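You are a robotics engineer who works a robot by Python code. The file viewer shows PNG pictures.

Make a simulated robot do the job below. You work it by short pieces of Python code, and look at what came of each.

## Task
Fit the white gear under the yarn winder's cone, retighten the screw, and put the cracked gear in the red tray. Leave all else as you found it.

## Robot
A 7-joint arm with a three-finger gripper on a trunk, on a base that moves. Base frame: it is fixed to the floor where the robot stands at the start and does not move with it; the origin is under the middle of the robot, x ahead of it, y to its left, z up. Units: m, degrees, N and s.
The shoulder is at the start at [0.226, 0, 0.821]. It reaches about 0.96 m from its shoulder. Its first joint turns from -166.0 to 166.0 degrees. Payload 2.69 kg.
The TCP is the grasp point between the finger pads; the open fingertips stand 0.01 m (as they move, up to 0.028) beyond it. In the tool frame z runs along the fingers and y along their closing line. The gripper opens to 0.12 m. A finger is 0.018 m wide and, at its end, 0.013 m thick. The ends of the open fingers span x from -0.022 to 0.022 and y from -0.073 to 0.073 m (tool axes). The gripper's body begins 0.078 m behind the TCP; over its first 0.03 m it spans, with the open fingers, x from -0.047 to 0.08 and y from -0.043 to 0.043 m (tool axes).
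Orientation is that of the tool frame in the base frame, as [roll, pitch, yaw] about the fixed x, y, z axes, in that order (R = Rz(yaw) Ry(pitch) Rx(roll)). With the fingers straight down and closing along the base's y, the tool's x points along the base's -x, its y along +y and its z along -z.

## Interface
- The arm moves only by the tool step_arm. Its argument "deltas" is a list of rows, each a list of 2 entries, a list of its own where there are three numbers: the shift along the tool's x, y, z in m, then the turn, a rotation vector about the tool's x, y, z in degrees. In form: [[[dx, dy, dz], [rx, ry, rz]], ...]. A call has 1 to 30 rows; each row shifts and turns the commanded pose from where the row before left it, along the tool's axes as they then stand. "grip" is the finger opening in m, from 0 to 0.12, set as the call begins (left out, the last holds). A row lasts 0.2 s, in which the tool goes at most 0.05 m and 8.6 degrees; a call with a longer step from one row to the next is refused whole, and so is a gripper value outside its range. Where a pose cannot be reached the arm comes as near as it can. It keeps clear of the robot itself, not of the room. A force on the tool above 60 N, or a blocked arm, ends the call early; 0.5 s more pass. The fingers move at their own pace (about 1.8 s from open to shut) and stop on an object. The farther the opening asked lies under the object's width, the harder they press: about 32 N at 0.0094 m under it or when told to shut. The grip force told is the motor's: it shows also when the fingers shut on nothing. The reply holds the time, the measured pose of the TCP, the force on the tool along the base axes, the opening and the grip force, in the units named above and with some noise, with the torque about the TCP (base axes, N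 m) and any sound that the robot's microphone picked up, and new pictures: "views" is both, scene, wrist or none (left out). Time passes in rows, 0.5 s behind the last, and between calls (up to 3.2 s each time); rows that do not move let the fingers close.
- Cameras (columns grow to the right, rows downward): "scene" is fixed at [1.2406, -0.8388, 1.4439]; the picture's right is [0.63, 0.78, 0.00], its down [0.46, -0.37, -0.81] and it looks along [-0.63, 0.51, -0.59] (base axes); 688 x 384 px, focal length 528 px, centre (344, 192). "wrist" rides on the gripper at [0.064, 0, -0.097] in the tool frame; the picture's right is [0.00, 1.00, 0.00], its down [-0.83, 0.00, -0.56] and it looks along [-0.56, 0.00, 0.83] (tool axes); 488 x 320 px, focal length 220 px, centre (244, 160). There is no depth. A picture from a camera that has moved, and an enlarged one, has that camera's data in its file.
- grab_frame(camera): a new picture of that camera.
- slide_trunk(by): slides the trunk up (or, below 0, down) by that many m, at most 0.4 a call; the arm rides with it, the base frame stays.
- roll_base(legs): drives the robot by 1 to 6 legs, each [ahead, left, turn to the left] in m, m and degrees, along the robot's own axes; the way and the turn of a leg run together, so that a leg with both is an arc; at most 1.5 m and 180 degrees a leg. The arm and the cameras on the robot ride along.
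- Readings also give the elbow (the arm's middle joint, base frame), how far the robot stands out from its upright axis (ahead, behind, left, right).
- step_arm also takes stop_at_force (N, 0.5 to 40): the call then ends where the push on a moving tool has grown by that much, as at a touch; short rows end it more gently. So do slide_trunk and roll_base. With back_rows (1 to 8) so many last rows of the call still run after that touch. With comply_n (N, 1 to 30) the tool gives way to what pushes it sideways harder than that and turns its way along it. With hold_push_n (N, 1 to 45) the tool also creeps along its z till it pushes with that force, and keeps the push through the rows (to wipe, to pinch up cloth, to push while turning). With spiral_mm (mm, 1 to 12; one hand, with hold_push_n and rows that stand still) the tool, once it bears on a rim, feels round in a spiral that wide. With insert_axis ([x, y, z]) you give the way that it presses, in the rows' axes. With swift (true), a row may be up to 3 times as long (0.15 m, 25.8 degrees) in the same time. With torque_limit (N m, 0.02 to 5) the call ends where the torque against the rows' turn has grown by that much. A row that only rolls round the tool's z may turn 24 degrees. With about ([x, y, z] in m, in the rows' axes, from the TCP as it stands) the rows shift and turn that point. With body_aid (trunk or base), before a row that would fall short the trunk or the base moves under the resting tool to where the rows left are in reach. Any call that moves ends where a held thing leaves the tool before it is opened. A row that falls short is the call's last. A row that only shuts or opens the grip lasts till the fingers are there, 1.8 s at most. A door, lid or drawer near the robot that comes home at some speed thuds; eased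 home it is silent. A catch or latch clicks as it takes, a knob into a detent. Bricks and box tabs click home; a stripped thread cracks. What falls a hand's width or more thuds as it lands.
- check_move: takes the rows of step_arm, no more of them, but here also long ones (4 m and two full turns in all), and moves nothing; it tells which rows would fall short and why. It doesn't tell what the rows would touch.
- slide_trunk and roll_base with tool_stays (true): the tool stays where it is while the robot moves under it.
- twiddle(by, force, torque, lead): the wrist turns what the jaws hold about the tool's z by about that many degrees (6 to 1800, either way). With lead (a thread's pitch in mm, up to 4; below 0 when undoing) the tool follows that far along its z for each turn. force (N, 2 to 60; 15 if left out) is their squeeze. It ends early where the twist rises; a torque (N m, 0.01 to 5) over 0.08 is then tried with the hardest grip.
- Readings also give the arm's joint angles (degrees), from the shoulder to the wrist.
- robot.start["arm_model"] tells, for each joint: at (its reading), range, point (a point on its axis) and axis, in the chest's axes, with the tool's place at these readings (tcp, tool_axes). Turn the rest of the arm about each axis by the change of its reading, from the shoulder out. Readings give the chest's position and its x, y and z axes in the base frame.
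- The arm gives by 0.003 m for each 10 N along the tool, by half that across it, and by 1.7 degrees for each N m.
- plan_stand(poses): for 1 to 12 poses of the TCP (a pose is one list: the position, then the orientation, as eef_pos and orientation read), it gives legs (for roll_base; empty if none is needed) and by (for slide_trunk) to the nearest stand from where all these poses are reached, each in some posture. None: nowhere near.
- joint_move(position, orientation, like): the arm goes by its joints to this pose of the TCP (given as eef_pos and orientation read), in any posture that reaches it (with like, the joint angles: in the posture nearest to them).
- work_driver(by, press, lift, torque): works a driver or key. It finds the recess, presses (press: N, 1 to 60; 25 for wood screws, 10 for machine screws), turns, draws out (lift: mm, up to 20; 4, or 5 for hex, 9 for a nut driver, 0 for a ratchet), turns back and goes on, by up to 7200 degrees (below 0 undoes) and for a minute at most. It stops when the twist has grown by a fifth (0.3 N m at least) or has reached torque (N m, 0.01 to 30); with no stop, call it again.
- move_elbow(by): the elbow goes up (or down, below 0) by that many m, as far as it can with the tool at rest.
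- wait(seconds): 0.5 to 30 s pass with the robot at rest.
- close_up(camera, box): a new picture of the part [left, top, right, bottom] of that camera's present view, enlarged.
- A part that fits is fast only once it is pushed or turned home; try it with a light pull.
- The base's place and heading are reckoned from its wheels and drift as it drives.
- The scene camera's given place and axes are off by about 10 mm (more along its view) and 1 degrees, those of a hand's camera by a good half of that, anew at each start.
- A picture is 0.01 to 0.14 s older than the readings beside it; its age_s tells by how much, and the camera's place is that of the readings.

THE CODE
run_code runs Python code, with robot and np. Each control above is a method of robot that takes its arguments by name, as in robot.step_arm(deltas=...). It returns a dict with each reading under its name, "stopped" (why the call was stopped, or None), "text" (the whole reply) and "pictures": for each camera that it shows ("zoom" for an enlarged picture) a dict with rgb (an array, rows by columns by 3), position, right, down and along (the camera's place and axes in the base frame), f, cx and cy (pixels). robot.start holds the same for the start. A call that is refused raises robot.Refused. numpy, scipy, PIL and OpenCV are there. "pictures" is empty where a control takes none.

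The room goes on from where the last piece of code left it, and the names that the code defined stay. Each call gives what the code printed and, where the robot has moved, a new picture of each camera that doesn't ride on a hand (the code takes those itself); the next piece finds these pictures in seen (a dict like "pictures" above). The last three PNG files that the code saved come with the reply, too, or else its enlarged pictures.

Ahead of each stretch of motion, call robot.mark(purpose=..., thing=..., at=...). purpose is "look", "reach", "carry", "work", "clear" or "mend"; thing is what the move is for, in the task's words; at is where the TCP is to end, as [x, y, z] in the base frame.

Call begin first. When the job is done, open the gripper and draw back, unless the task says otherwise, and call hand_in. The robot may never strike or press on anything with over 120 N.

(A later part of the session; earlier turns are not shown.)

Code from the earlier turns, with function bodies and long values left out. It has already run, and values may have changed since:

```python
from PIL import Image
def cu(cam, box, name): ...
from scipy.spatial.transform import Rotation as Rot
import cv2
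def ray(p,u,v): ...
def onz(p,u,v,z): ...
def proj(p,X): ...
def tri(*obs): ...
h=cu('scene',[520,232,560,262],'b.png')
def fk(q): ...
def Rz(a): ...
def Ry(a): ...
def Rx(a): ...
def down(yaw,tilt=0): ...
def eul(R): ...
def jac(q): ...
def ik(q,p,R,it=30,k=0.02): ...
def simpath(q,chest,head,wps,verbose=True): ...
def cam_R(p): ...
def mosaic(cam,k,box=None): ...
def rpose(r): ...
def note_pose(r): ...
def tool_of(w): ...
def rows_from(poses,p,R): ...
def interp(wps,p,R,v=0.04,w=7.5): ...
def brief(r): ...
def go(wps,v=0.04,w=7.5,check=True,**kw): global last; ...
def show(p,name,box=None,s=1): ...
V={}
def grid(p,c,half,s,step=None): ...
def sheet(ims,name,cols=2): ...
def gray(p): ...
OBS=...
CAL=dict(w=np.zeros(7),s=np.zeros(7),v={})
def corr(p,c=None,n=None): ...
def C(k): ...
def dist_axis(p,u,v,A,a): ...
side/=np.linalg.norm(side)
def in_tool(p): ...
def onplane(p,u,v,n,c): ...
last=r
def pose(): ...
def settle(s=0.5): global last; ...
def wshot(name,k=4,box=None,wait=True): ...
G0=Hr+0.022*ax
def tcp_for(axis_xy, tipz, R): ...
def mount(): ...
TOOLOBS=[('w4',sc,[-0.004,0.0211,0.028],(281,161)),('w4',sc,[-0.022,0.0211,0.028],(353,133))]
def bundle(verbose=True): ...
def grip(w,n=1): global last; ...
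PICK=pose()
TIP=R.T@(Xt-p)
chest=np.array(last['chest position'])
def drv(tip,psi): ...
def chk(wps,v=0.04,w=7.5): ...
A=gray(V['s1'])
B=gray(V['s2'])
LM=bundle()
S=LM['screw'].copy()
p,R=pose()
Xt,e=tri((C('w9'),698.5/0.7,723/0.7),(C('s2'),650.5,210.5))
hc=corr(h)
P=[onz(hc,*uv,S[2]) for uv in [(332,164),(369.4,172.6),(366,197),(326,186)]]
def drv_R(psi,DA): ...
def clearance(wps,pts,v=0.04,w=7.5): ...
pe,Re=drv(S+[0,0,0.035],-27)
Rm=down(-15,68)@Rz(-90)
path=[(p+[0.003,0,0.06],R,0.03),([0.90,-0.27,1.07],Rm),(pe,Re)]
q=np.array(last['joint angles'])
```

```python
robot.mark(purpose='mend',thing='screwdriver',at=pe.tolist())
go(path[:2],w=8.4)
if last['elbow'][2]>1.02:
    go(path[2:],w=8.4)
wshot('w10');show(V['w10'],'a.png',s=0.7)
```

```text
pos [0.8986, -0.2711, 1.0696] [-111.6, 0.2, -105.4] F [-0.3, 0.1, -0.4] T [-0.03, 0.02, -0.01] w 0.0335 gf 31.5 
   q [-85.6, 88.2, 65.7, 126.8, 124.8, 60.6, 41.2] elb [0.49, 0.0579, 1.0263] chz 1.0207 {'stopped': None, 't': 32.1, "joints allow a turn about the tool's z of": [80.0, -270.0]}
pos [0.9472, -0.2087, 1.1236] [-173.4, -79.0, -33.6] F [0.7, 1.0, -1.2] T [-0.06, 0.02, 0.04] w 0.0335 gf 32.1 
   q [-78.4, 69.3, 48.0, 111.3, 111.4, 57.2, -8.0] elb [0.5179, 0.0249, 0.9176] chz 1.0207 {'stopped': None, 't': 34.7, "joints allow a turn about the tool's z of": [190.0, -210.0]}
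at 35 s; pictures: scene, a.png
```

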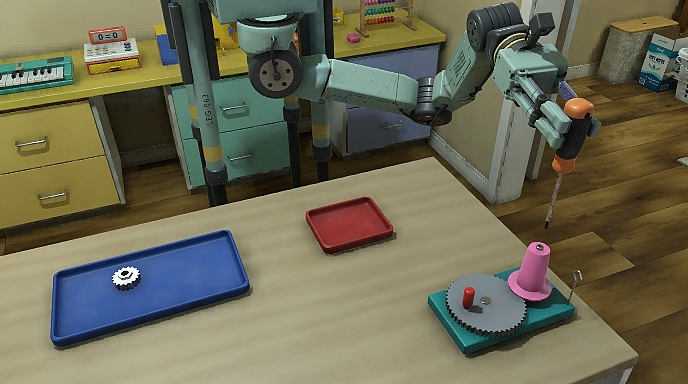

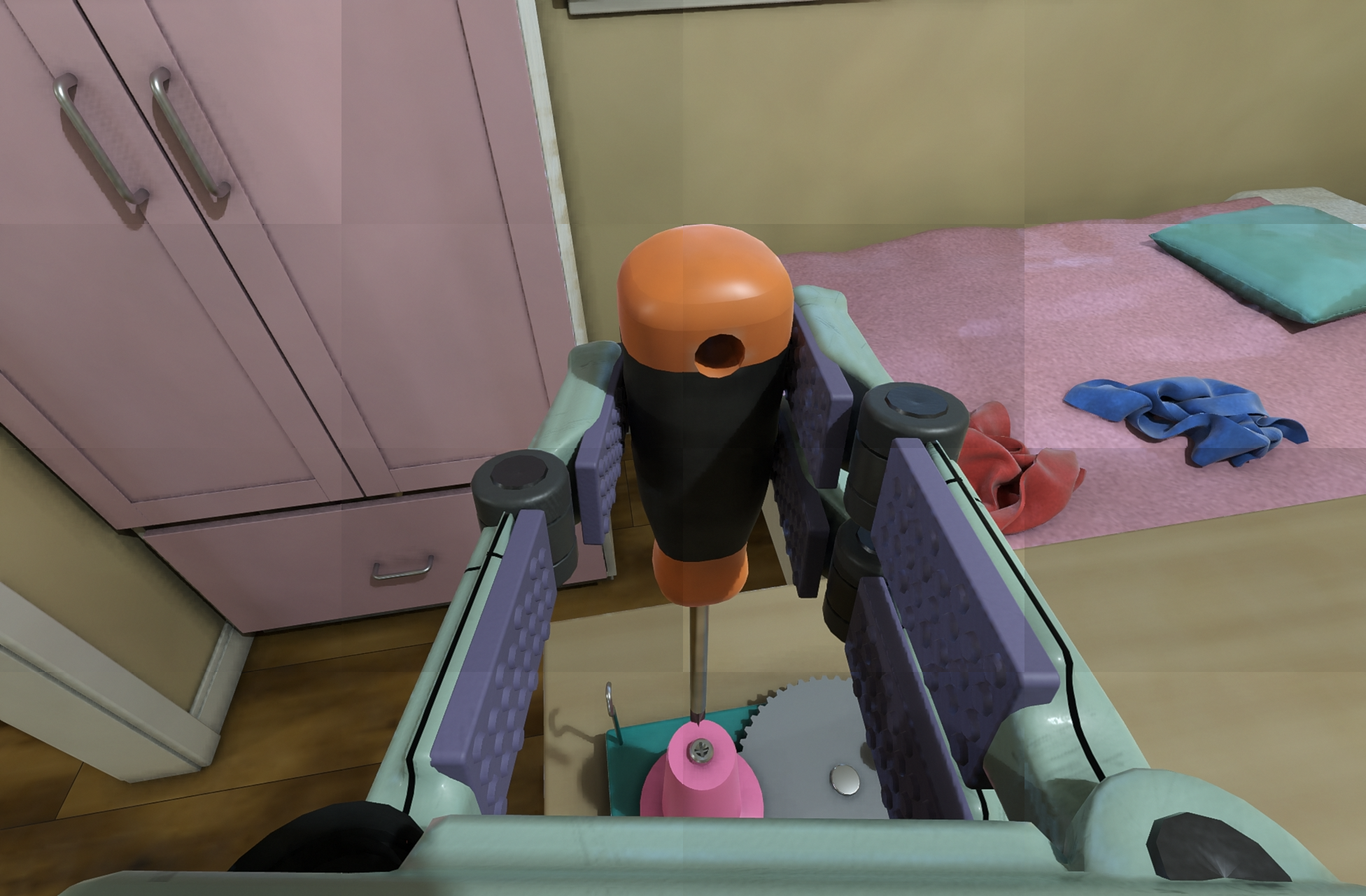

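```python
robot.mark(purpose='carry',thing='screwdriver',at=drv(S,-27)[0].tolist())
last=robot.move_elbow(by=0.09);brief(last)
wshot('w10',k=8,box=[200,240,320,300])
V['s3']=mosaic('scene',8,[510,85,596,275])
print(V['w10']['rgb'].shape,V['s3']['rgb'].shape)
p,R=V['w10']['tool']
a=proj(C('w10'),(S+p+R@TIP)/2);b=proj(C('s3'),p+R@TIP);c=proj(C('w10'),LM['axle'])
sheet([grid(V['w10'],a,(60,90),4),grid(V['s3'],b,(60,90),4),grid(V['w10'],c,(60,90),4)],'a.png',3)
show(V['s3'],'b.png',s=0.8)
```

```text
pos [0.9476, -0.209, 1.1231] [-172.1, -79.0, -34.7] F [-0.2, -0.7, -1.2] T [-0.02, -0.04, -0.01] w 0.0332 gf 32.0 
   q [-89.2, 83.9, 63.6, 111.7, 104.6, 39.4, -15.5] elb [0.4702, 0.0665, 1.005] chz 1.026 {'stopped': None, 't': 36.4}
(640, 976, 3) (1536, 688, 3)
crop origin 336 111 scale 4
crop origin 219 1061 scale 4
crop origin 750 235 scale 4
at 37 s; pictures: scene, a.png, b.png
```

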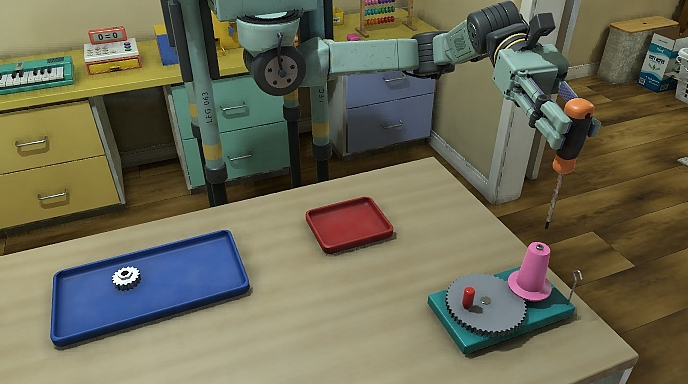

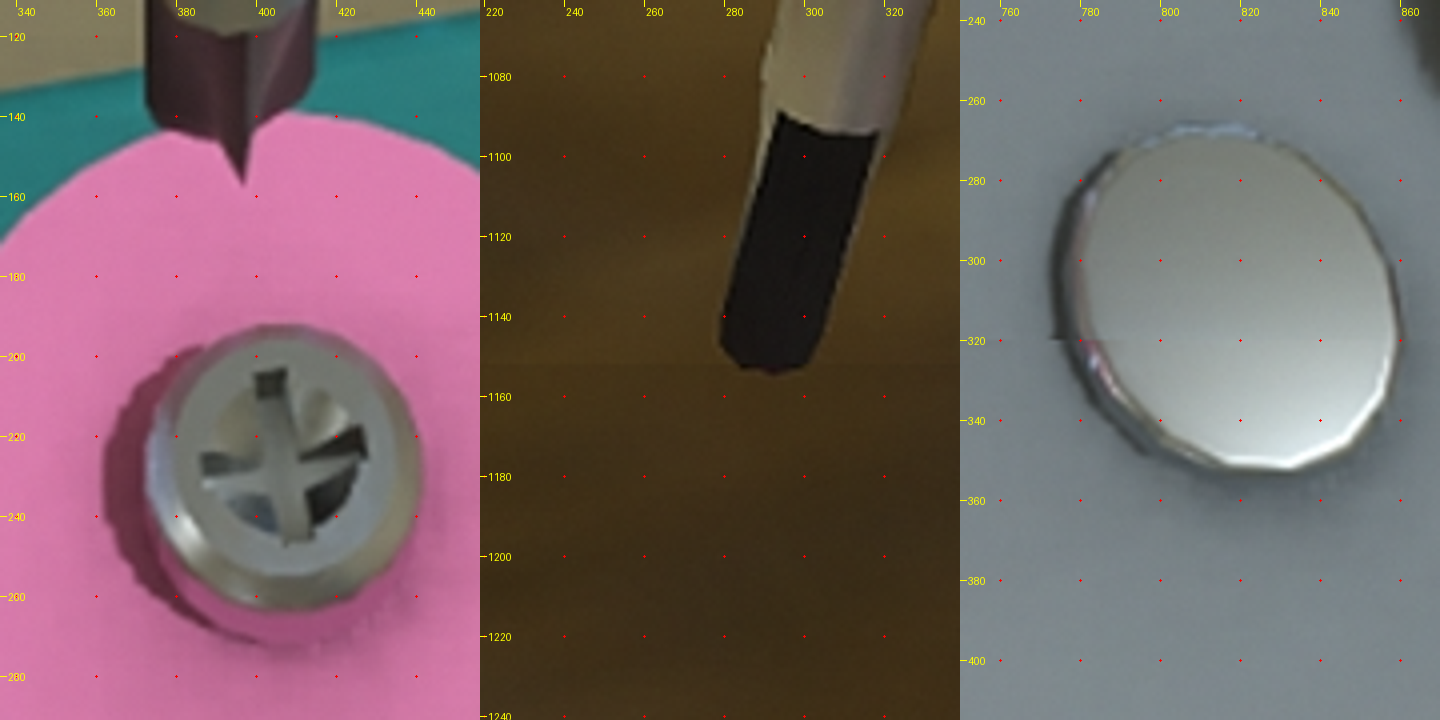

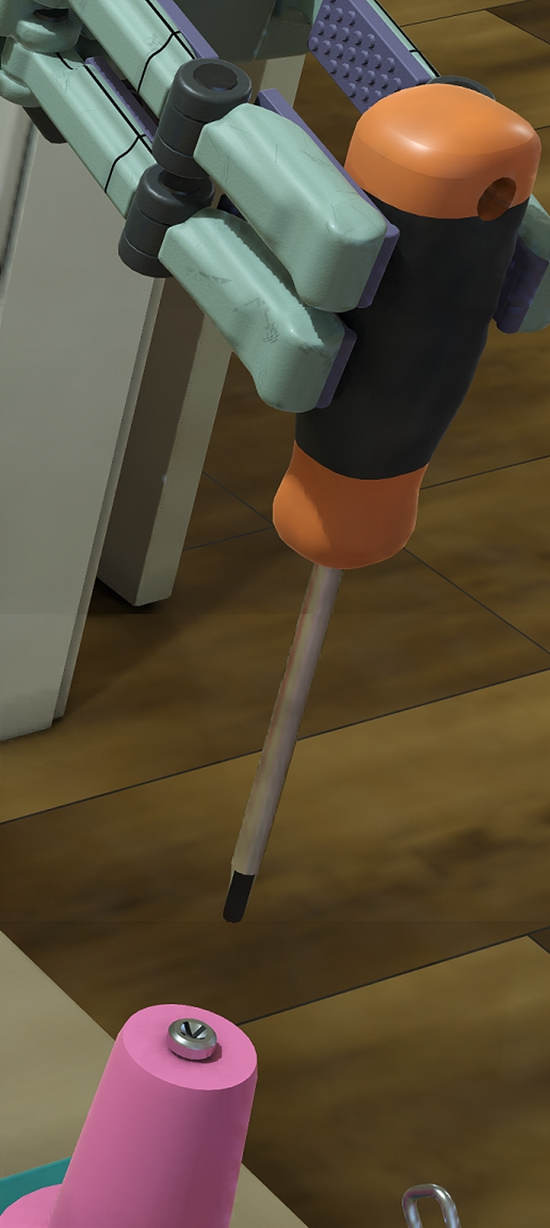

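```python
OBS['screw']['w10']=(407,225);OBS['axle']['w10']=(819.5,309)
OBS['ring']={'w10':(393.5,98),'s3':(307.3,1085)}
TOOLOBS+=[('w10',V['s3'],[0.022,0.0166,0.028],(400/0.8,232/0.8)),('w10',V['s3'],[-0.022,0.0166,0.028],(329/0.8,406/0.8))]
LM=bundle();S=LM['screw'].copy()
def tool_c(k):
    p,R=V[k]['tool'];n=CAL['v'].get(k,np.zeros(6));o=V[k]['position'];Q=Rot.from_rotvec(n[3:]).as_matrix();return o+n[:3]+Q@(p-o),Q@R
p,R=tool_c('w10');RING=R.T@(LM['ring']-p);print('ring tool',RING,CAL['v']['w10'])
DA=RING-np.array([-0.0404,0.0,0.0217]);DA/=np.linalg.norm(DA);TIP=RING+0.017*DA;print(DA,TIP,R@DA)
d=S-(p+R@TIP);print('to go',d)
print(proj(C('s3'),LM['ring']+[0,0,0.08])*0.8,proj(C('s3'),LM['ring']+[0,0,0.185])*0.8)
```

```text
cost 6.0979577635004985 
w [-0.0038 -0.0009 -0.002  -0.0006 -0.005  -0.0034 -0.0028] [0.0005 0.0004 0.0007 0.0021 0.0025 0.0023 0.003 ] 
s [ 0.015  -0.0099  0.0154  0.009   0.0004  0.0041  0.0009] toolobs [ 0.0478  0.2574 -0.161   0.3183  0.1247  0.2562 -0.2722 -0.2194]
bore [ 0.5145 -0.6983  0.8247] [0.0006 0.0006 0.0009] {'w1': [0.2, 0.0], 'w2': [-0.1, -0.1], 's1': [-0.0, -0.1]}
hole [ 0.5648 -0.7855  0.8363] [0.0005 0.0006 0.0008] {'w1': [0.1, 0.2], 'w2': [0.3, -0.1], 'w3': [-0.1, -0.2], 's1': [-0.1, -0.2], 'w4': [-0.0, 0.1]}
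tip [ 0.6135 -0.6013  0.8107] [0.0006 0.0007 0.0008] {'w1': [0.2, -0.2], 'w2': [-0.3, -0.2], 'w3': [-0.1, 0.1], 's1': [0.1, -1.0], 'w4': [-0.1, -0.2]}
wA [ 0.8657 -0.341   0.8212] [0.0008 0.0009 0.0011] {'w2': [-0.1, 0.2], 's1': [0.2, -0.2], 'w8': [-0.0, -0.2]}
tc [0.5593 0.0015 0.7993] [0.0015 0.003  0.0026] {'w2': [0.1, 0.1], 's1': [-0.0, 0.3]}
screw [ 0.9609 -0.2157  0.9196] [0.0009 0.0008 0.001 ] {'w8': [-0.0, 0.5], 's1': [0.2, 0.7], 'w10': [0.1, 0.1]}
ctop [ 0.9607 -0.2153  0.9148] [0.001  0.0011 0.0011] {'w8': [-0.0, -0.0], 's1': [0.0, -0.1]}
axle [ 0.9365 -0.2924  0.8371] [0.001  0.0008 0.0012] {'w8': [0.2, 0.1], 's1': [-0.2, 0.3], 'w10': [-0.0, -0.0]}
wB [ 0.9665 -0.3733  0.8215] [0.0009 0.0009 0.0011] {'w8': [-0.1, -0.1], 's1': [0.1, -0.2]}
tc2 [ 1.1274 -0.173   0.7984] [0.0017 0.0015 0.0019] {'w8': [-0.3, -0.3], 's1': [0.2, -0.4]}
ring [ 0.9614 -0.2139  0.9681] [0.0008 0.0007 0.0008] {'w10': [0.0, 0.0], 's3': [0.0, 0.0]}
ring tool [-0.1495  0.0021  0.0439] [-0.0002  0.0001 -0.      0.0002  0.001   0.0001]
[-0.9797  0.0192  0.1994] [-0.1662  0.0025  0.0473] [ 0.0119  0.0033 -0.9999]
to go [-0.0007 -0.0018 -0.0314]
[330.1017 570.8188] [458.9568 116.3536]
at 37 s; pictures: none, as the robot has not moved
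```

```python
def rel(d,v=0.02,yaw=0,**kw):
    p,R=pose();return go([(p+np.array(d,float),Rz(yaw)@R)],v=v,check=False,**kw)
rel(d+[0,0,0.003],v=0.012)
def tipview(n):
    wshot('w'+n,k=8,box=[220,245,280,284]);V['s'+n]=mosaic('scene',8,[497,215,583,263])
    sheet([grid(V['w'+n],proj(C('w'+n),S+[0,0,0.005]),(60,70),5),grid(V['s'+n],proj(C('s'+n),S+[0,0,0.007]),(60,70),5)],'a.png',2)
tipview('11')
```

```text
pos [0.9477, -0.2112, 1.0957] [-172.0, -79.0, -34.8] F [0.3, -0.2, -0.5] T [-0.03, 0.01, 0.02] w 0.0332 gf 32.1 
   q [-89.9, 80.9, 65.9, 113.6, 108.0, 38.4, -15.8] elb [0.4667, 0.0658, 0.984] chz 1.026 {'stopped': None, 't': 37.9, "joints allow a turn about the tool's z of": [140.0, -170.0]}
crop origin 174 42 scale 5
crop origin 293 152 scale 5
at 38 s; pictures: scene, a.png
```

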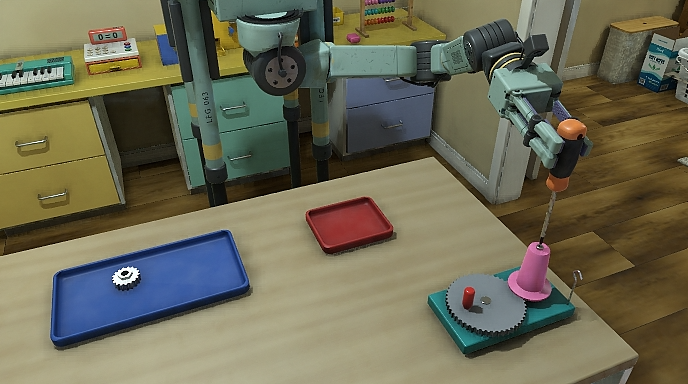

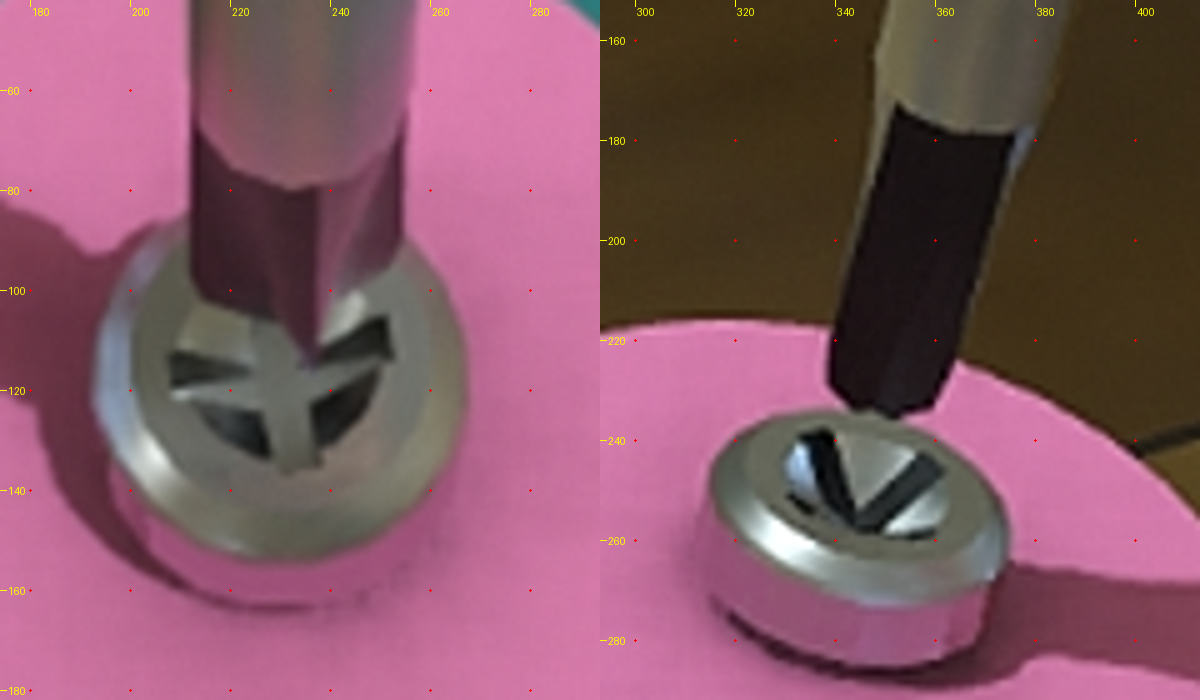

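```python
robot.mark(purpose='work',thing='screw',at=(pose()[0]+[0,0,-0.007]).tolist())
F0=np.array(last['mean force']);T0=np.array(last['ft_torque']);print(F0,T0)
rel([0.0001,0.0004,-0.010],v=0.0012,stop_at_force=7)
tipview('12');brief(last)
```

```text
[ 0.29 -0.15 -0.73] [0.01 0.   0.  ]
pos [0.9465, -0.2103, 1.0876] [-171.8, -79.1, -35.1] F [0.9, 0.6, 4.2] T [-0.14, -0.1, -0.02] w 0.0332 gf 32.0 
   q [-90.1, 80.0, 66.5, 113.9, 108.8, 37.9, -15.7] elb [0.465, 0.0678, 0.9788] chz 1.0261 {'stopped': None, 't': 40.4, "joints allow a turn about the tool's z of": [150.0, -180.0]}
crop origin 171 16 scale 5
crop origin 293 152 scale 5
pos [0.9467, -0.2105, 1.0877] [-171.8, -79.0, -35.2] F [0.8, -0.7, 3.7] T [-0.09, -0.08, 0.02] w 0.0332 gf 31.8 
   q [-90.1, 80.0, 66.5, 113.9, 108.7, 38.0, -15.7] elb [0.4636, 0.0641, 0.9794] chz 1.026 {'stopped': None, 't': 40.9, 'mean force': [0.18, -0.5, 4.81]}
at 41 s; pictures: scene, a.png
```

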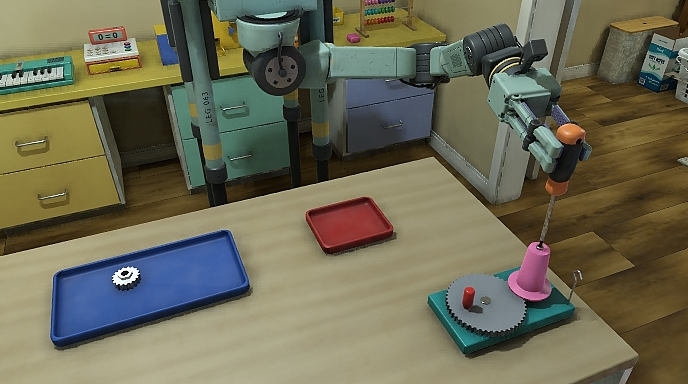

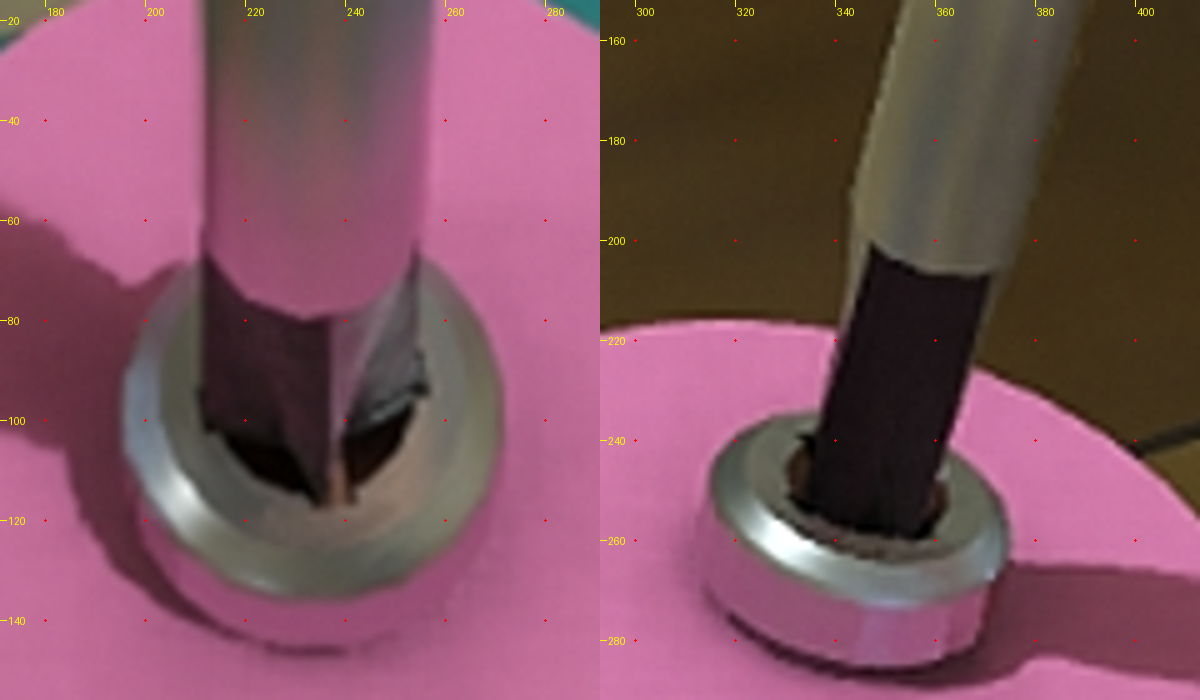

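```python
def turn(deg,step=2.0,dz=0,pre=0,**kw):
    global last
    p,R=pose();u=R.T@np.array([0,0,1.]);n=max(1,int(np.ceil(abs(deg)/step)))
    rows=[[(u*pre/2).tolist(),[0,0,0]]]*2 if pre else []
    rows+=[[(u*dz/n).tolist(),(u*deg/n).tolist()]]*n
    last=robot.step_arm(deltas=rows,about=TIP.tolist(),**kw)
    p,R=pose();print('psi %.1f'%np.degrees(np.arctan2(R[1,2],R[0,2])),'tip',p+R@TIP,'F',last['wrist_force'],'T',last['ft_torque'],'elb',last['elbow'][2],last['stopped'],{k:v for k,v in last.items() if 'sound' in k or 'hear' in k})
    return last
turn(4,pre=-0.0022,torque_limit=1.2)
for i in range(3):
    if last['stopped'] or abs(last['ft_torque'][2])>0.9: break
    turn(4,torque_limit=1.0)
tipview('13')
```

```text
psi -22.6 tip [ 0.9617 -0.2155  0.9166] F [0.6, 0.3, 9.3] T [0.04, -0.2, -0.02] elb 0.9702 None {}
psi -19.3 tip [ 0.9619 -0.2157  0.916 ] F [0.1, 0.7, 8.9] T [0.03, -0.14, -0.3] elb 0.9753 None {}
psi -15.4 tip [ 0.9606 -0.215   0.9154] F [-0.1, -0.5, 11.7] T [0.0, -0.15, -0.28] elb 0.967 None {}
psi -11.0 tip [ 0.9614 -0.2155  0.9158] F [-0.3, -0.3, 8.8] T [-0.01, -0.08, -0.27] elb 0.9615 None {}
crop origin 175 12 scale 5
crop origin 293 152 scale 5
at 45 s; pictures: scene, a.png
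```

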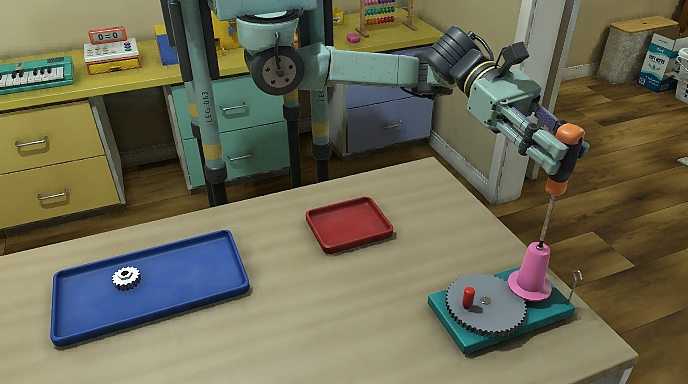

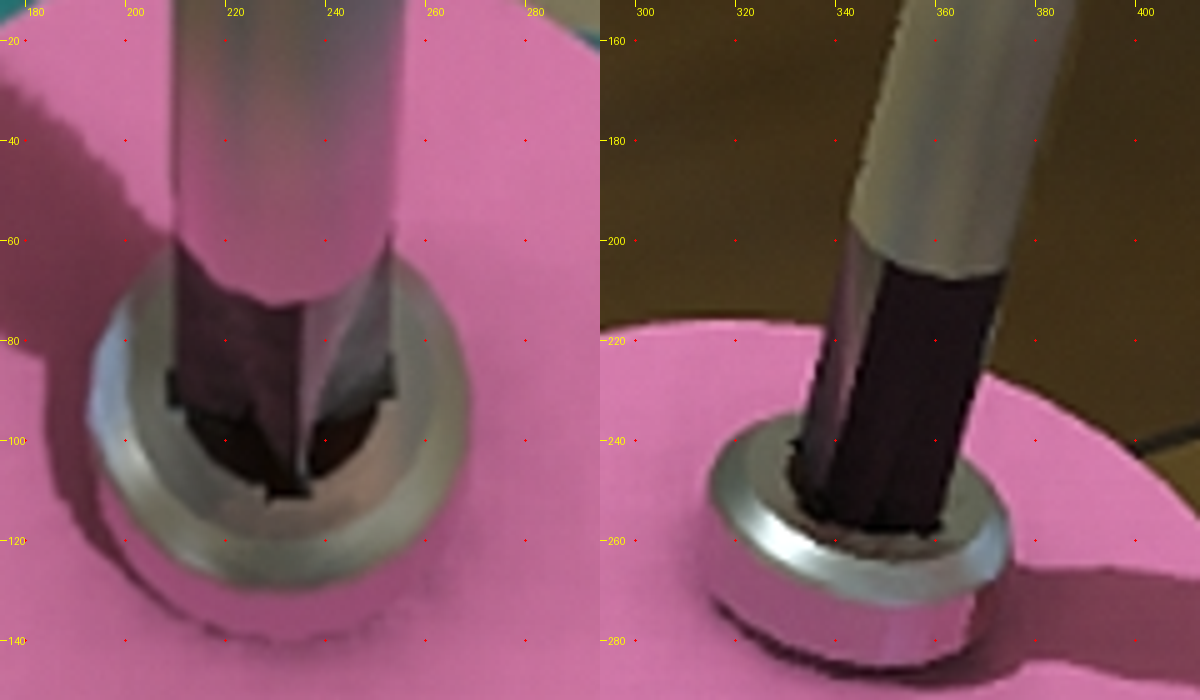

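```python
for i in range(3):
    turn(20,step=4,torque_limit=0.6)
    if last['stopped'] or last['elbow'][2]<0.93: break
tipview('14');brief(last)
```

```text
psi 9.4 tip [ 0.9607 -0.2148  0.9162] F [0.0, 0.2, 11.3] T [-0.01, -0.02, 0.0] elb 0.9768 None {}
psi 29.6 tip [ 0.9609 -0.2149  0.9155] F [0.3, 0.6, 9.2] T [0.04, -0.01, 0.0] elb 1.0472 None {}
psi 49.2 tip [ 0.9602 -0.2139  0.9169] F [0.8, -0.7, 11.6] T [0.07, -0.19, -0.02] elb 1.1356 None {}
crop origin 185 18 scale 5
crop origin 293 152 scale 5
pos [0.9521, -0.2284, 1.0893] [-170.3, -79.2, 39.4] F [0.5, -1.0, 11.9] T [0.09, -0.12, -0.02] w 0.0332 gf 31.7 
   q [-53.5, 107.7, 88.6, 103.3, 149.7, 114.4, -96.0] elb [0.6265, -0.0905, 1.1377] chz 1.0264 {'stopped': None, 't': 49.8, 'mean force': [0.6, -0.45, 11.42]}
at 50 s; pictures: scene, a.png
```

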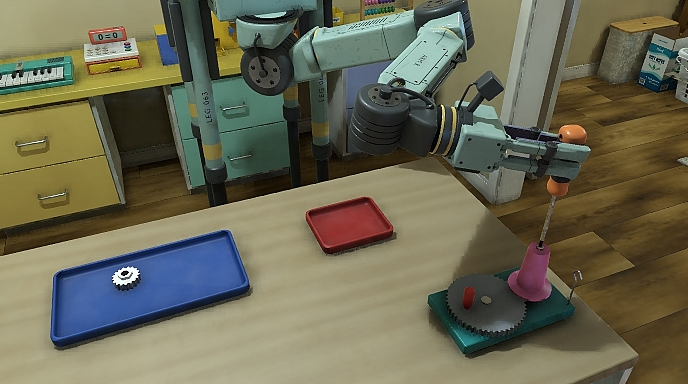

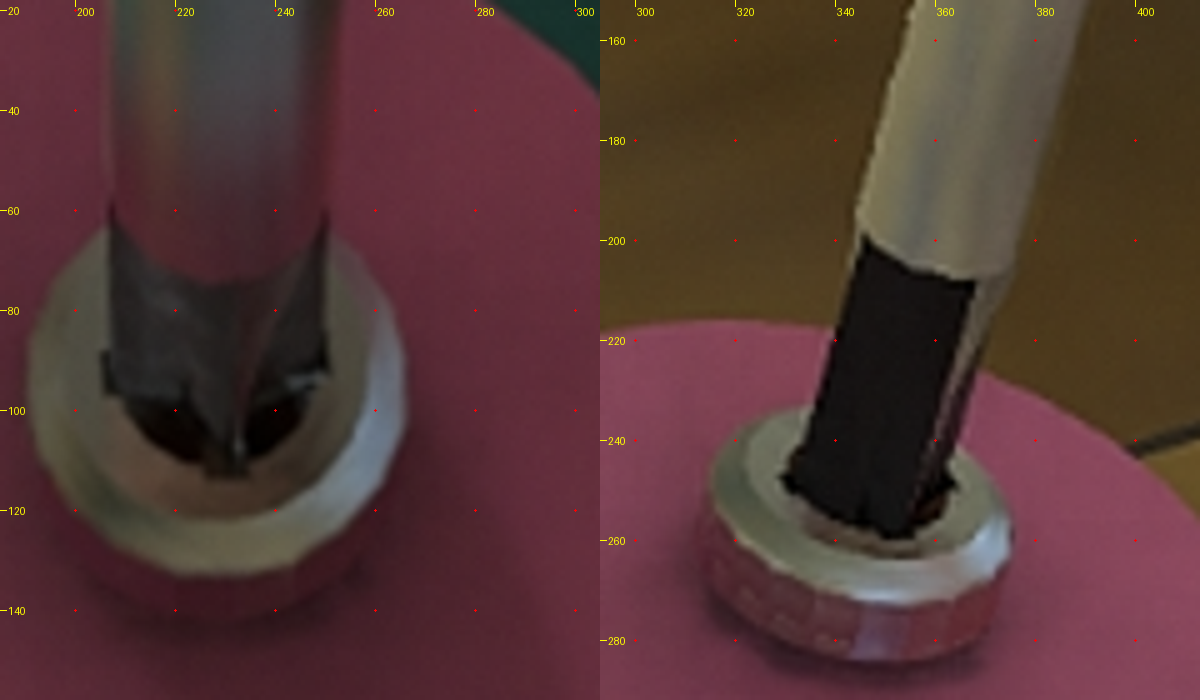

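```python
p,R=pose()
Rp=down(74,6.8);Gp=G0-0.019*side;Pp=tcp_for(Gp,0.8095,Rp);print(Pp,PICK[0])
path=[(p+[0,0,0.01],R,0.005),(p+[0,0,0.035],R,0.025),([0.85,-0.42,1.10],down(170,-55)),([0.66,-0.66,1.0],down(110,-20)),(Pp+[0,0,0.04],Rp)]
clearance(path,dict(tip=TIP,butt=[0.045,0,0.005],cam=[0.085,0,-0.1]),w=8.4,v=0.048)
chk(path,w=8.4,v=0.048)
_=simpath(np.array(last['joint angles']),np.array(last['chest position']),-16.6,[('p',w_[0],w_[1]) for w_ in path])
```

```text
[ 0.5541 -0.7597  0.8373] [ 0.5537 -0.7584  0.8368]
0 ('tip', [0.96, -0.214, 0.92]) ('butt', [0.961, -0.219, 1.136]) ('cam', [0.9, -0.293, 1.194])
1 ('tip', [0.96, -0.214, 0.924]) ('butt', [0.961, -0.219, 1.139]) ('cam', [0.9, -0.293, 1.197])
2 ('tip', [0.96, -0.214, 0.927]) ('butt', [0.961, -0.219, 1.142]) ('cam', [0.9, -0.293, 1.201])
3 ('tip', [0.96, -0.214, 0.952]) ('butt', [0.961, -0.219, 1.167]) ('cam', [0.9, -0.293, 1.226])
4 ('tip', [0.94, -0.243, 0.948]) ('butt', [0.952, -0.244, 1.163]) ('cam', [0.885, -0.308, 1.227])
5 ('tip', [0.919, -0.27, 0.945]) ('butt', [0.942, -0.268, 1.16]) ('cam', [0.871, -0.322, 1.228])
6 ('tip', [0.898, -0.296, 0.943]) ('butt', [0.933, -0.294, 1.156]) ('cam', [0.859, -0.337, 1.229])
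7 ('tip', [0.877, -0.322, 0.941]) ('butt', [0.923, -0.319, 1.151]) ('cam', [0.848, -0.352, 1.229])
8 ('tip', [0.856, -0.346, 0.939]) ('butt', [0.912, -0.345, 1.147]) ('cam', [0.839, -0.366, 1.229])
9 ('tip', [0.835, -0.369, 0.938]) ('butt', [0.902, -0.372, 1.143]) ('cam', [0.83, -0.382, 1.229])
10 ('tip', [0.814, -0.392, 0.937]) ('butt', [0.891, -0.398, 1.138]) ('cam', [0.823, -0.398, 1.228])
11 ('tip', [0.794, -0.413, 0.937]) ('butt', [0.879, -0.425, 1.134]) ('cam', [0.817, -0.414, 1.227])
12 ('tip', [0.766, -0.425, 0.93]) ('butt', [0.859, -0.457, 1.121]) ('cam', [0.804, -0.443, 1.218])
13 ('tip', [0.739, -0.437, 0.923]) ('butt', [0.838, -0.488, 1.108]) ('cam', [0.79, -0.474, 1.208])
14 ('tip', [0.715, -0.449, 0.918]) ('butt', [0.817, -0.52, 1.094]) ('cam', [0.776, -0.505, 1.197])
15 ('tip', [0.692, -0.461, 0.914]) ('butt', [0.795, -0.551, 1.08]) ('cam', [0.761, -0.536, 1.186])
16 ('tip', [0.672, -0.473, 0.91]) ('butt', [0.772, -0.582, 1.066]) ('cam', [0.745, -0.569, 1.175])
17 ('tip', [0.653, -0.486, 0.907]) ('butt', [0.749, -0.612, 1.052]) ('cam', [0.729, -0.602, 1.163])
18 ('tip', [0.637, -0.499, 0.904]) ('butt', [0.725, -0.643, 1.039]) ('cam', [0.712, -0.635, 1.15])
19 ('tip', [0.623, -0.514, 0.901]) ('butt', [0.7, -0.672, 1.025]) ('cam', [0.694, -0.669, 1.137])
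20 ('tip', [0.61, -0.529, 0.899]) ('butt', [0.675, -0.701, 1.011]) ('cam', [0.676, -0.703, 1.123])
21 ('tip', [0.606, -0.534, 0.889]) ('butt', [0.653, -0.72, 0.987]) ('cam', [0.653, -0.73, 1.099])
22 ('tip', [0.603, -0.541, 0.881]) ('butt', [0.631, -0.738, 0.963]) ('cam', [0.63, -0.757, 1.074])
23 ('tip', [0.601, -0.55, 0.873]) ('butt', [0.609, -0.755, 0.939]) ('cam', [0.606, -0.783, 1.048])
24 ('tip', [0.6, -0.562, 0.865]) ('butt', [0.586, -0.771, 0.915]) ('cam', [0.58, -0.807, 1.021])
25 ('tip', [0.6, -0.577, 0.857]) ('butt', [0.564, -0.787, 0.891]) ('cam', [0.554, -0.83, 0.994])
26 ('tip', [0.599, -0.595, 0.85]) ('butt', [0.542, -0.802, 0.867]) ('cam', [0.528, -0.852, 0.967])
27 every row is in reach
p [-54. 112.  90. 103. 145. 112. -98.] err 0.000 0.0 dq 3 elbow [ 0.62 -0.09  1.16]
p [-54. 116.  90. 101. 141. 111. -98.] err 0.000 0.0 dq 2 elbow [ 0.61 -0.1   1.18]
p [-62. 106.  63. 122. 114.  85. -70.] err 0.000 0.0 dq 4 elbow [ 0.59 -0.04  1.14]
p [-26. 103.  70. 108.  82.  88. -32.] err 0.000 0.0 dq 5 elbow [ 0.68 -0.24  1.12]
p [  7. 101.  89.  87.  78.  98.  -5.] err 0.000 0.0 dq 5 elbow [ 0.64 -0.44  1.1 ]
at 50 s; pictures: scene
```

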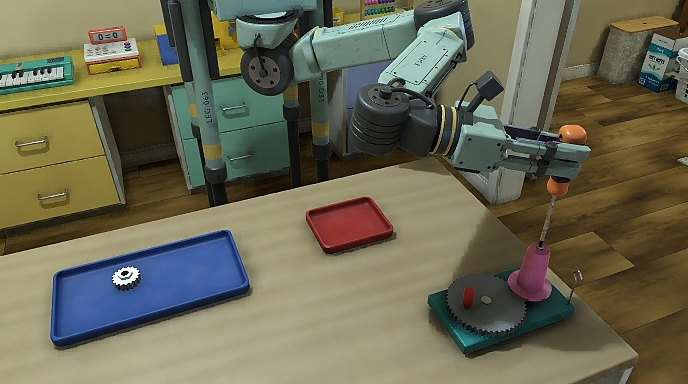

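```python
robot.mark(purpose='carry',thing='screwdriver',at=Pp.tolist())
path[-1]=(Pp+[0,0,0.035],Rp);path.append((Pp+[0,0,0.014],Rp,0.012))
go(path,w=8.4,v=0.048)
if not last['stopped']:
    go([(Pp+[0,0,-0.002],Rp)],v=0.003,stop_at_force=3,check=False)
wshot('w15');show(V['w15'],'a.png',box=(600,0,1600,1100),s=0.8)
sc=cu('scene',[50,260,222,356],'b.png')
h2=cu('scene',[520,232,560,262],'c.png')
```

```text
pos [0.5558, -0.7635, 0.8536] [179.6, 6.1, -105.8] F [-0.1, 0.4, -0.6] T [-0.05, 0.01, 0.01] w 0.0332 gf 32.1 
   q [6.5, 99.4, 90.7, 87.4, 79.7, 95.7, -4.7] elb [0.6431, -0.4382, 1.0853] chz 1.0253 {'stopped': None, 't': 56.0, "joints allow a turn about the tool's z of": [170.0, -170.0]}
pos [0.5552, -0.7615, 0.8377] [-180.0, 6.7, -105.7] F [0.2, -1.4, -1.4] T [-0.08, -0.03, -0.03] w 0.0332 gf 31.9 
   q [6.6, 98.5, 92.1, 88.1, 80.8, 94.9, -5.3] elb [0.6459, -0.4388, 1.0756] chz 1.0252 {'stopped': "stopped in row 7: the force on the tool changed by as much as was asked; the commanded pose now lies on the row's line, as far along as the tool got", 't': 58.1, "joints allow a turn about the tool's z of": [170.0, -170.0], 'stopped in row 7': "the force on the tool changed by as much as was asked; the commanded pose now lies on the row's line, as far along as the tool got"}
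b.png (384, 688, 3) {'position': array([ 1.2406, -0.8388,  1.4439]), 'right': array([0.6308, 0.776 , 0.    ]), 'down': array([ 0.4564, -0.371 , -0.8087]), 'along': array([-0.6275,  0.5101, -0.5882]), 'f': 2110.1, 'cx': 1176.0, 'cy': -272.0, 'age_s': 0.047}
c.png (384, 688, 3) {'position': array([ 1.2406, -0.8388,  1.4439]), 'right': array([0.6308, 0.776 , 0.    ]), 'down': array([ 0.4564, -0.371 , -0.8087]), 'along': array([-0.6275,  0.5101, -0.5882]), 'f': 6752.2, 'cx': -2164.8, 'cy': -512.0, 'age_s': 0.047}
at 59 s; pictures: scene, a.png, b.png, c.png
```

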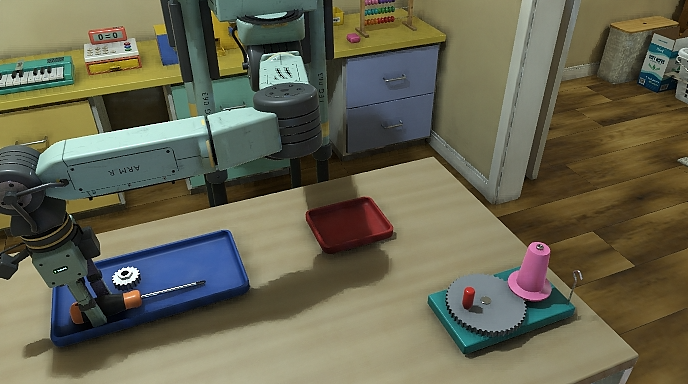

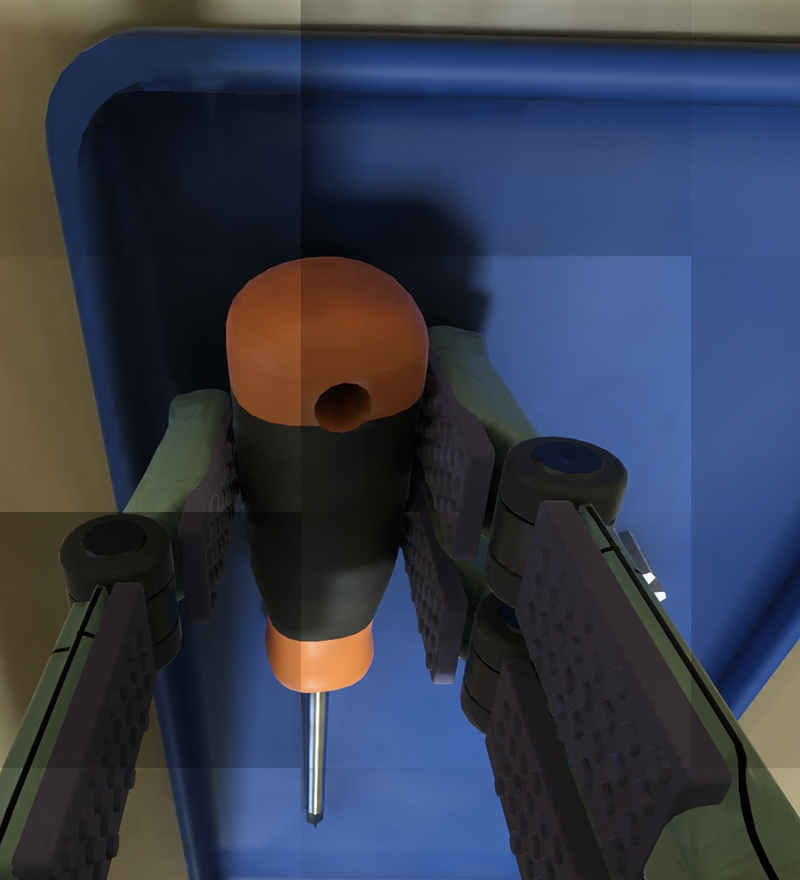

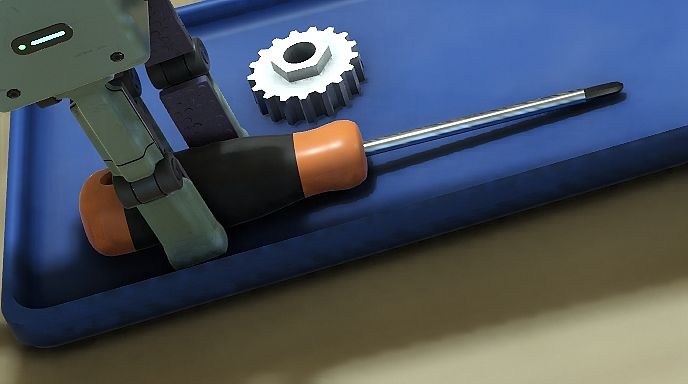

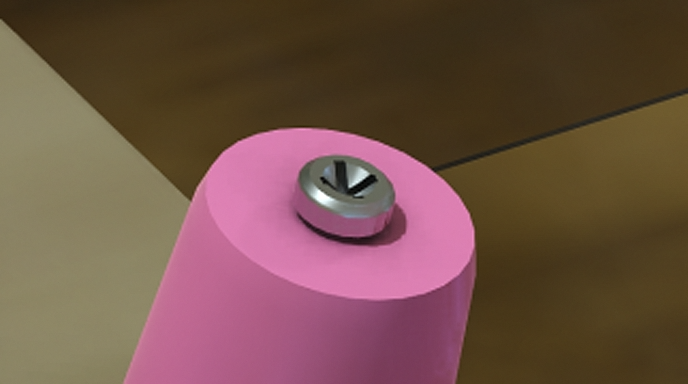

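```python
robot.mark(purpose='clear',thing='screwdriver',at=(Pp+[0,0,0.06]).tolist())
grip(0.040)
p,R=pose()
go([(p+[0,0,0.015],R,0.008),(p+[0,0,0.06],R,0.025)])
Rs=down(85)
robot.mark(purpose='reach',thing='screw',at=[S[0],S[1],0.943])
go([([0.78,-0.47,0.985],down(80,3)),([S[0]-0.02,S[1]-0.03,0.985],Rs),([S[0],S[1],0.962],Rs,0.02)],grip=0.020)
wshot('w16');show(V['w16'],'a.png',box=(600,0,1600,1100),s=0.8)
V['s16']=mosaic('scene',8,[497,215,583,263]);show(V['s16'],'b.png')
sc=cu('scene',[50,260,222,356],'c.png')
```

```text
pos [0.5551, -0.7617, 0.8377] [-180.0, 6.7, -105.7] F [0.8, -0.1, 0.2] T [-0.05, -0.03, 0.01] w 0.0398 gf 0.1 
   q [6.6, 98.5, 92.2, 88.1, 80.8, 94.9, -5.3] elb [0.6439, -0.4409, 1.0788] chz 1.0253 {'stopped': None, 't': 59.2, 'mean force': [-0.12, 0.06, -0.26], "joints allow a turn about the tool's z of": [170.0, -170.0]}
pos [0.555, -0.7594, 0.8979] [-180.0, 6.7, -105.7] F [-0.2, 0.4, 0.7] T [-0.01, 0.01, 0.0] w 0.0398 gf 0.0 
   q [6.6, 103.0, 88.2, 86.3, 76.6, 99.3, -4.4] elb [0.6429, -0.4395, 1.1105] chz 1.0252 {'stopped': None, 't': 60.5, "joints allow a turn about the tool's z of": [170.0, -170.0]}
pos [0.9643, -0.221, 0.9608] [179.8, 0.0, -95.1] F [-0.4, 0.8, 0.0] T [0.03, 0.03, 0.02] w 0.0197 gf 0.0 
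   q [-51.9, 104.3, 84.4, 60.2, 80.1, 101.9, 68.4] elb [0.6358, -0.0915, 1.1171] chz 1.0248 {'stopped': None, 't': 64.9, "joints allow a turn about the tool's z of": [100.0, -250.0]}
c.png (384, 688, 3) {'position': array([ 1.2406, -0.8388,  1.4439]), 'right': array([0.6308, 0.776 , 0.    ]), 'down': array([ 0.4564, -0.371 , -0.8087]), 'along': array([-0.6275,  0.5101, -0.5882]), 'f': 2110.1, 'cx': 1176.0, 'cy': -272.0, 'age_s': 0.043}
at 65 s; pictures: scene, a.png, b.png, c.png
```

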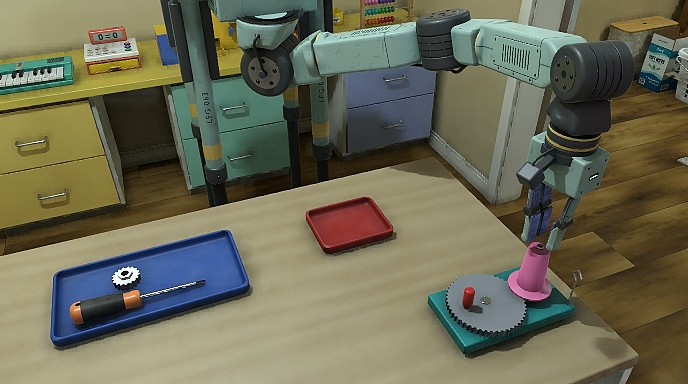

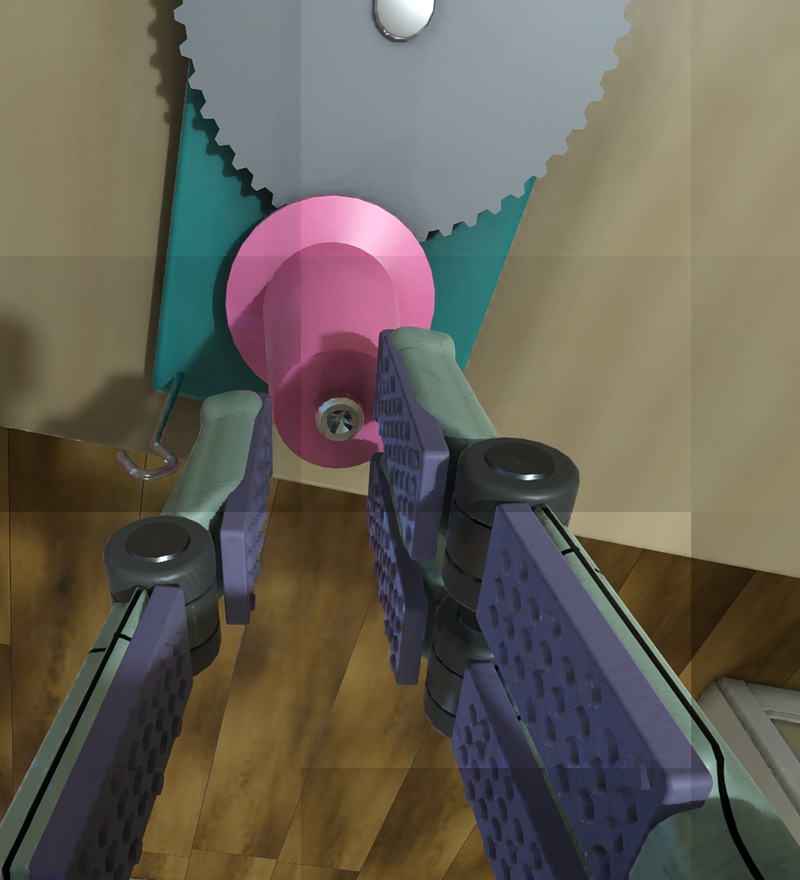

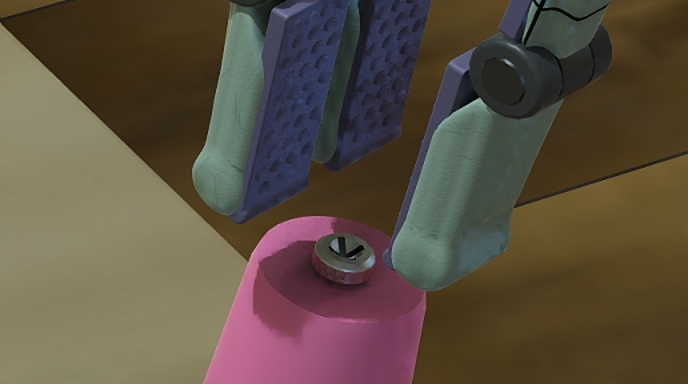

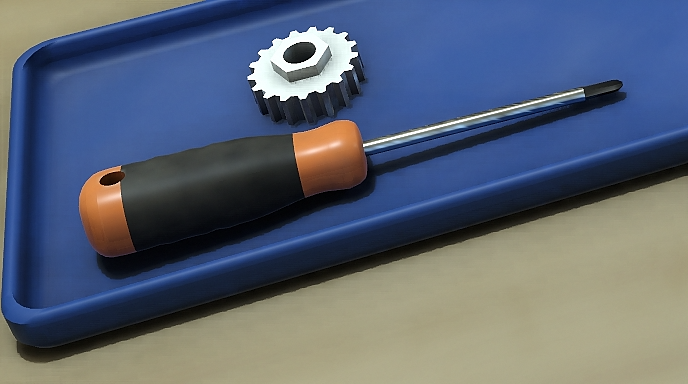

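```python
OBS['screw']['w16']=(600+340/0.8,421.5/0.8)
OBS['ctop']['w16']=(600+337.5/0.8,408.5/0.8)
LM=bundle(False);S=LM['screw'].copy();print(S,LM['ctop'],CAL['v']['w16'])
p,R=tool_c('w16');print(p,R[:,2]);pm,Rm=pose();bias=p-pm
aim=np.array([S[0],S[1],0])-0.0004*Rs[:,1]-bias*[1,1,0]
go([(aim+[0,0,0.950],Rs,0.006)],check=False)
def headview(n,k=8):
    wshot('w'+n,k=k,box=[220,118,280,158]);V['s'+n]=mosaic('scene',8,[497,215,583,263])
    from PIL import ImageDraw
    im=Image.fromarray(V['w'+n]['rgb']).resize((976,640),Image.BICUBIC);d=ImageDraw.Draw(im);p,R=V['w'+n]['tool']
    u,v=proj(in_tool(V['w'+n]),[0,0,p[2]-S[2]])*2;d.line([(u-8,v),(u+8,v)],fill='lime');d.line([(u,v-8),(u,v+8)],fill='lime');print('axis at',u,v,p)
    im.save('a.png');show(V['s'+n],'b.png',s=1.5)
headview('17')
```

```text
[ 0.9602 -0.216   0.9201] [ 0.9603 -0.2166  0.9152] [ 0.0003  0.0002  0.0001  0.0008 -0.0007 -0.0004]
[ 0.9641 -0.22    0.9617] [-0.0008  0.0007 -1.    ]
pos [0.9592, -0.2158, 0.9506] [179.9, 0.0, -95.1] F [-0.2, -0.6, -0.8] T [0.02, 0.0, 0.01] w 0.0197 gf 0.0 
   q [-53.7, 103.5, 84.5, 63.0, 80.3, 100.9, 67.6] elb [0.6306, -0.0828, 1.1128] chz 1.0237 {'stopped': None, 't': 66.3, "joints allow a turn about the tool's z of": [100.0, -240.0]}
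axis at 488.1866764190879 253.6796561789801 [ 0.9591 -0.215   0.9511]
at 67 s; pictures: scene, a.png, b.png
```

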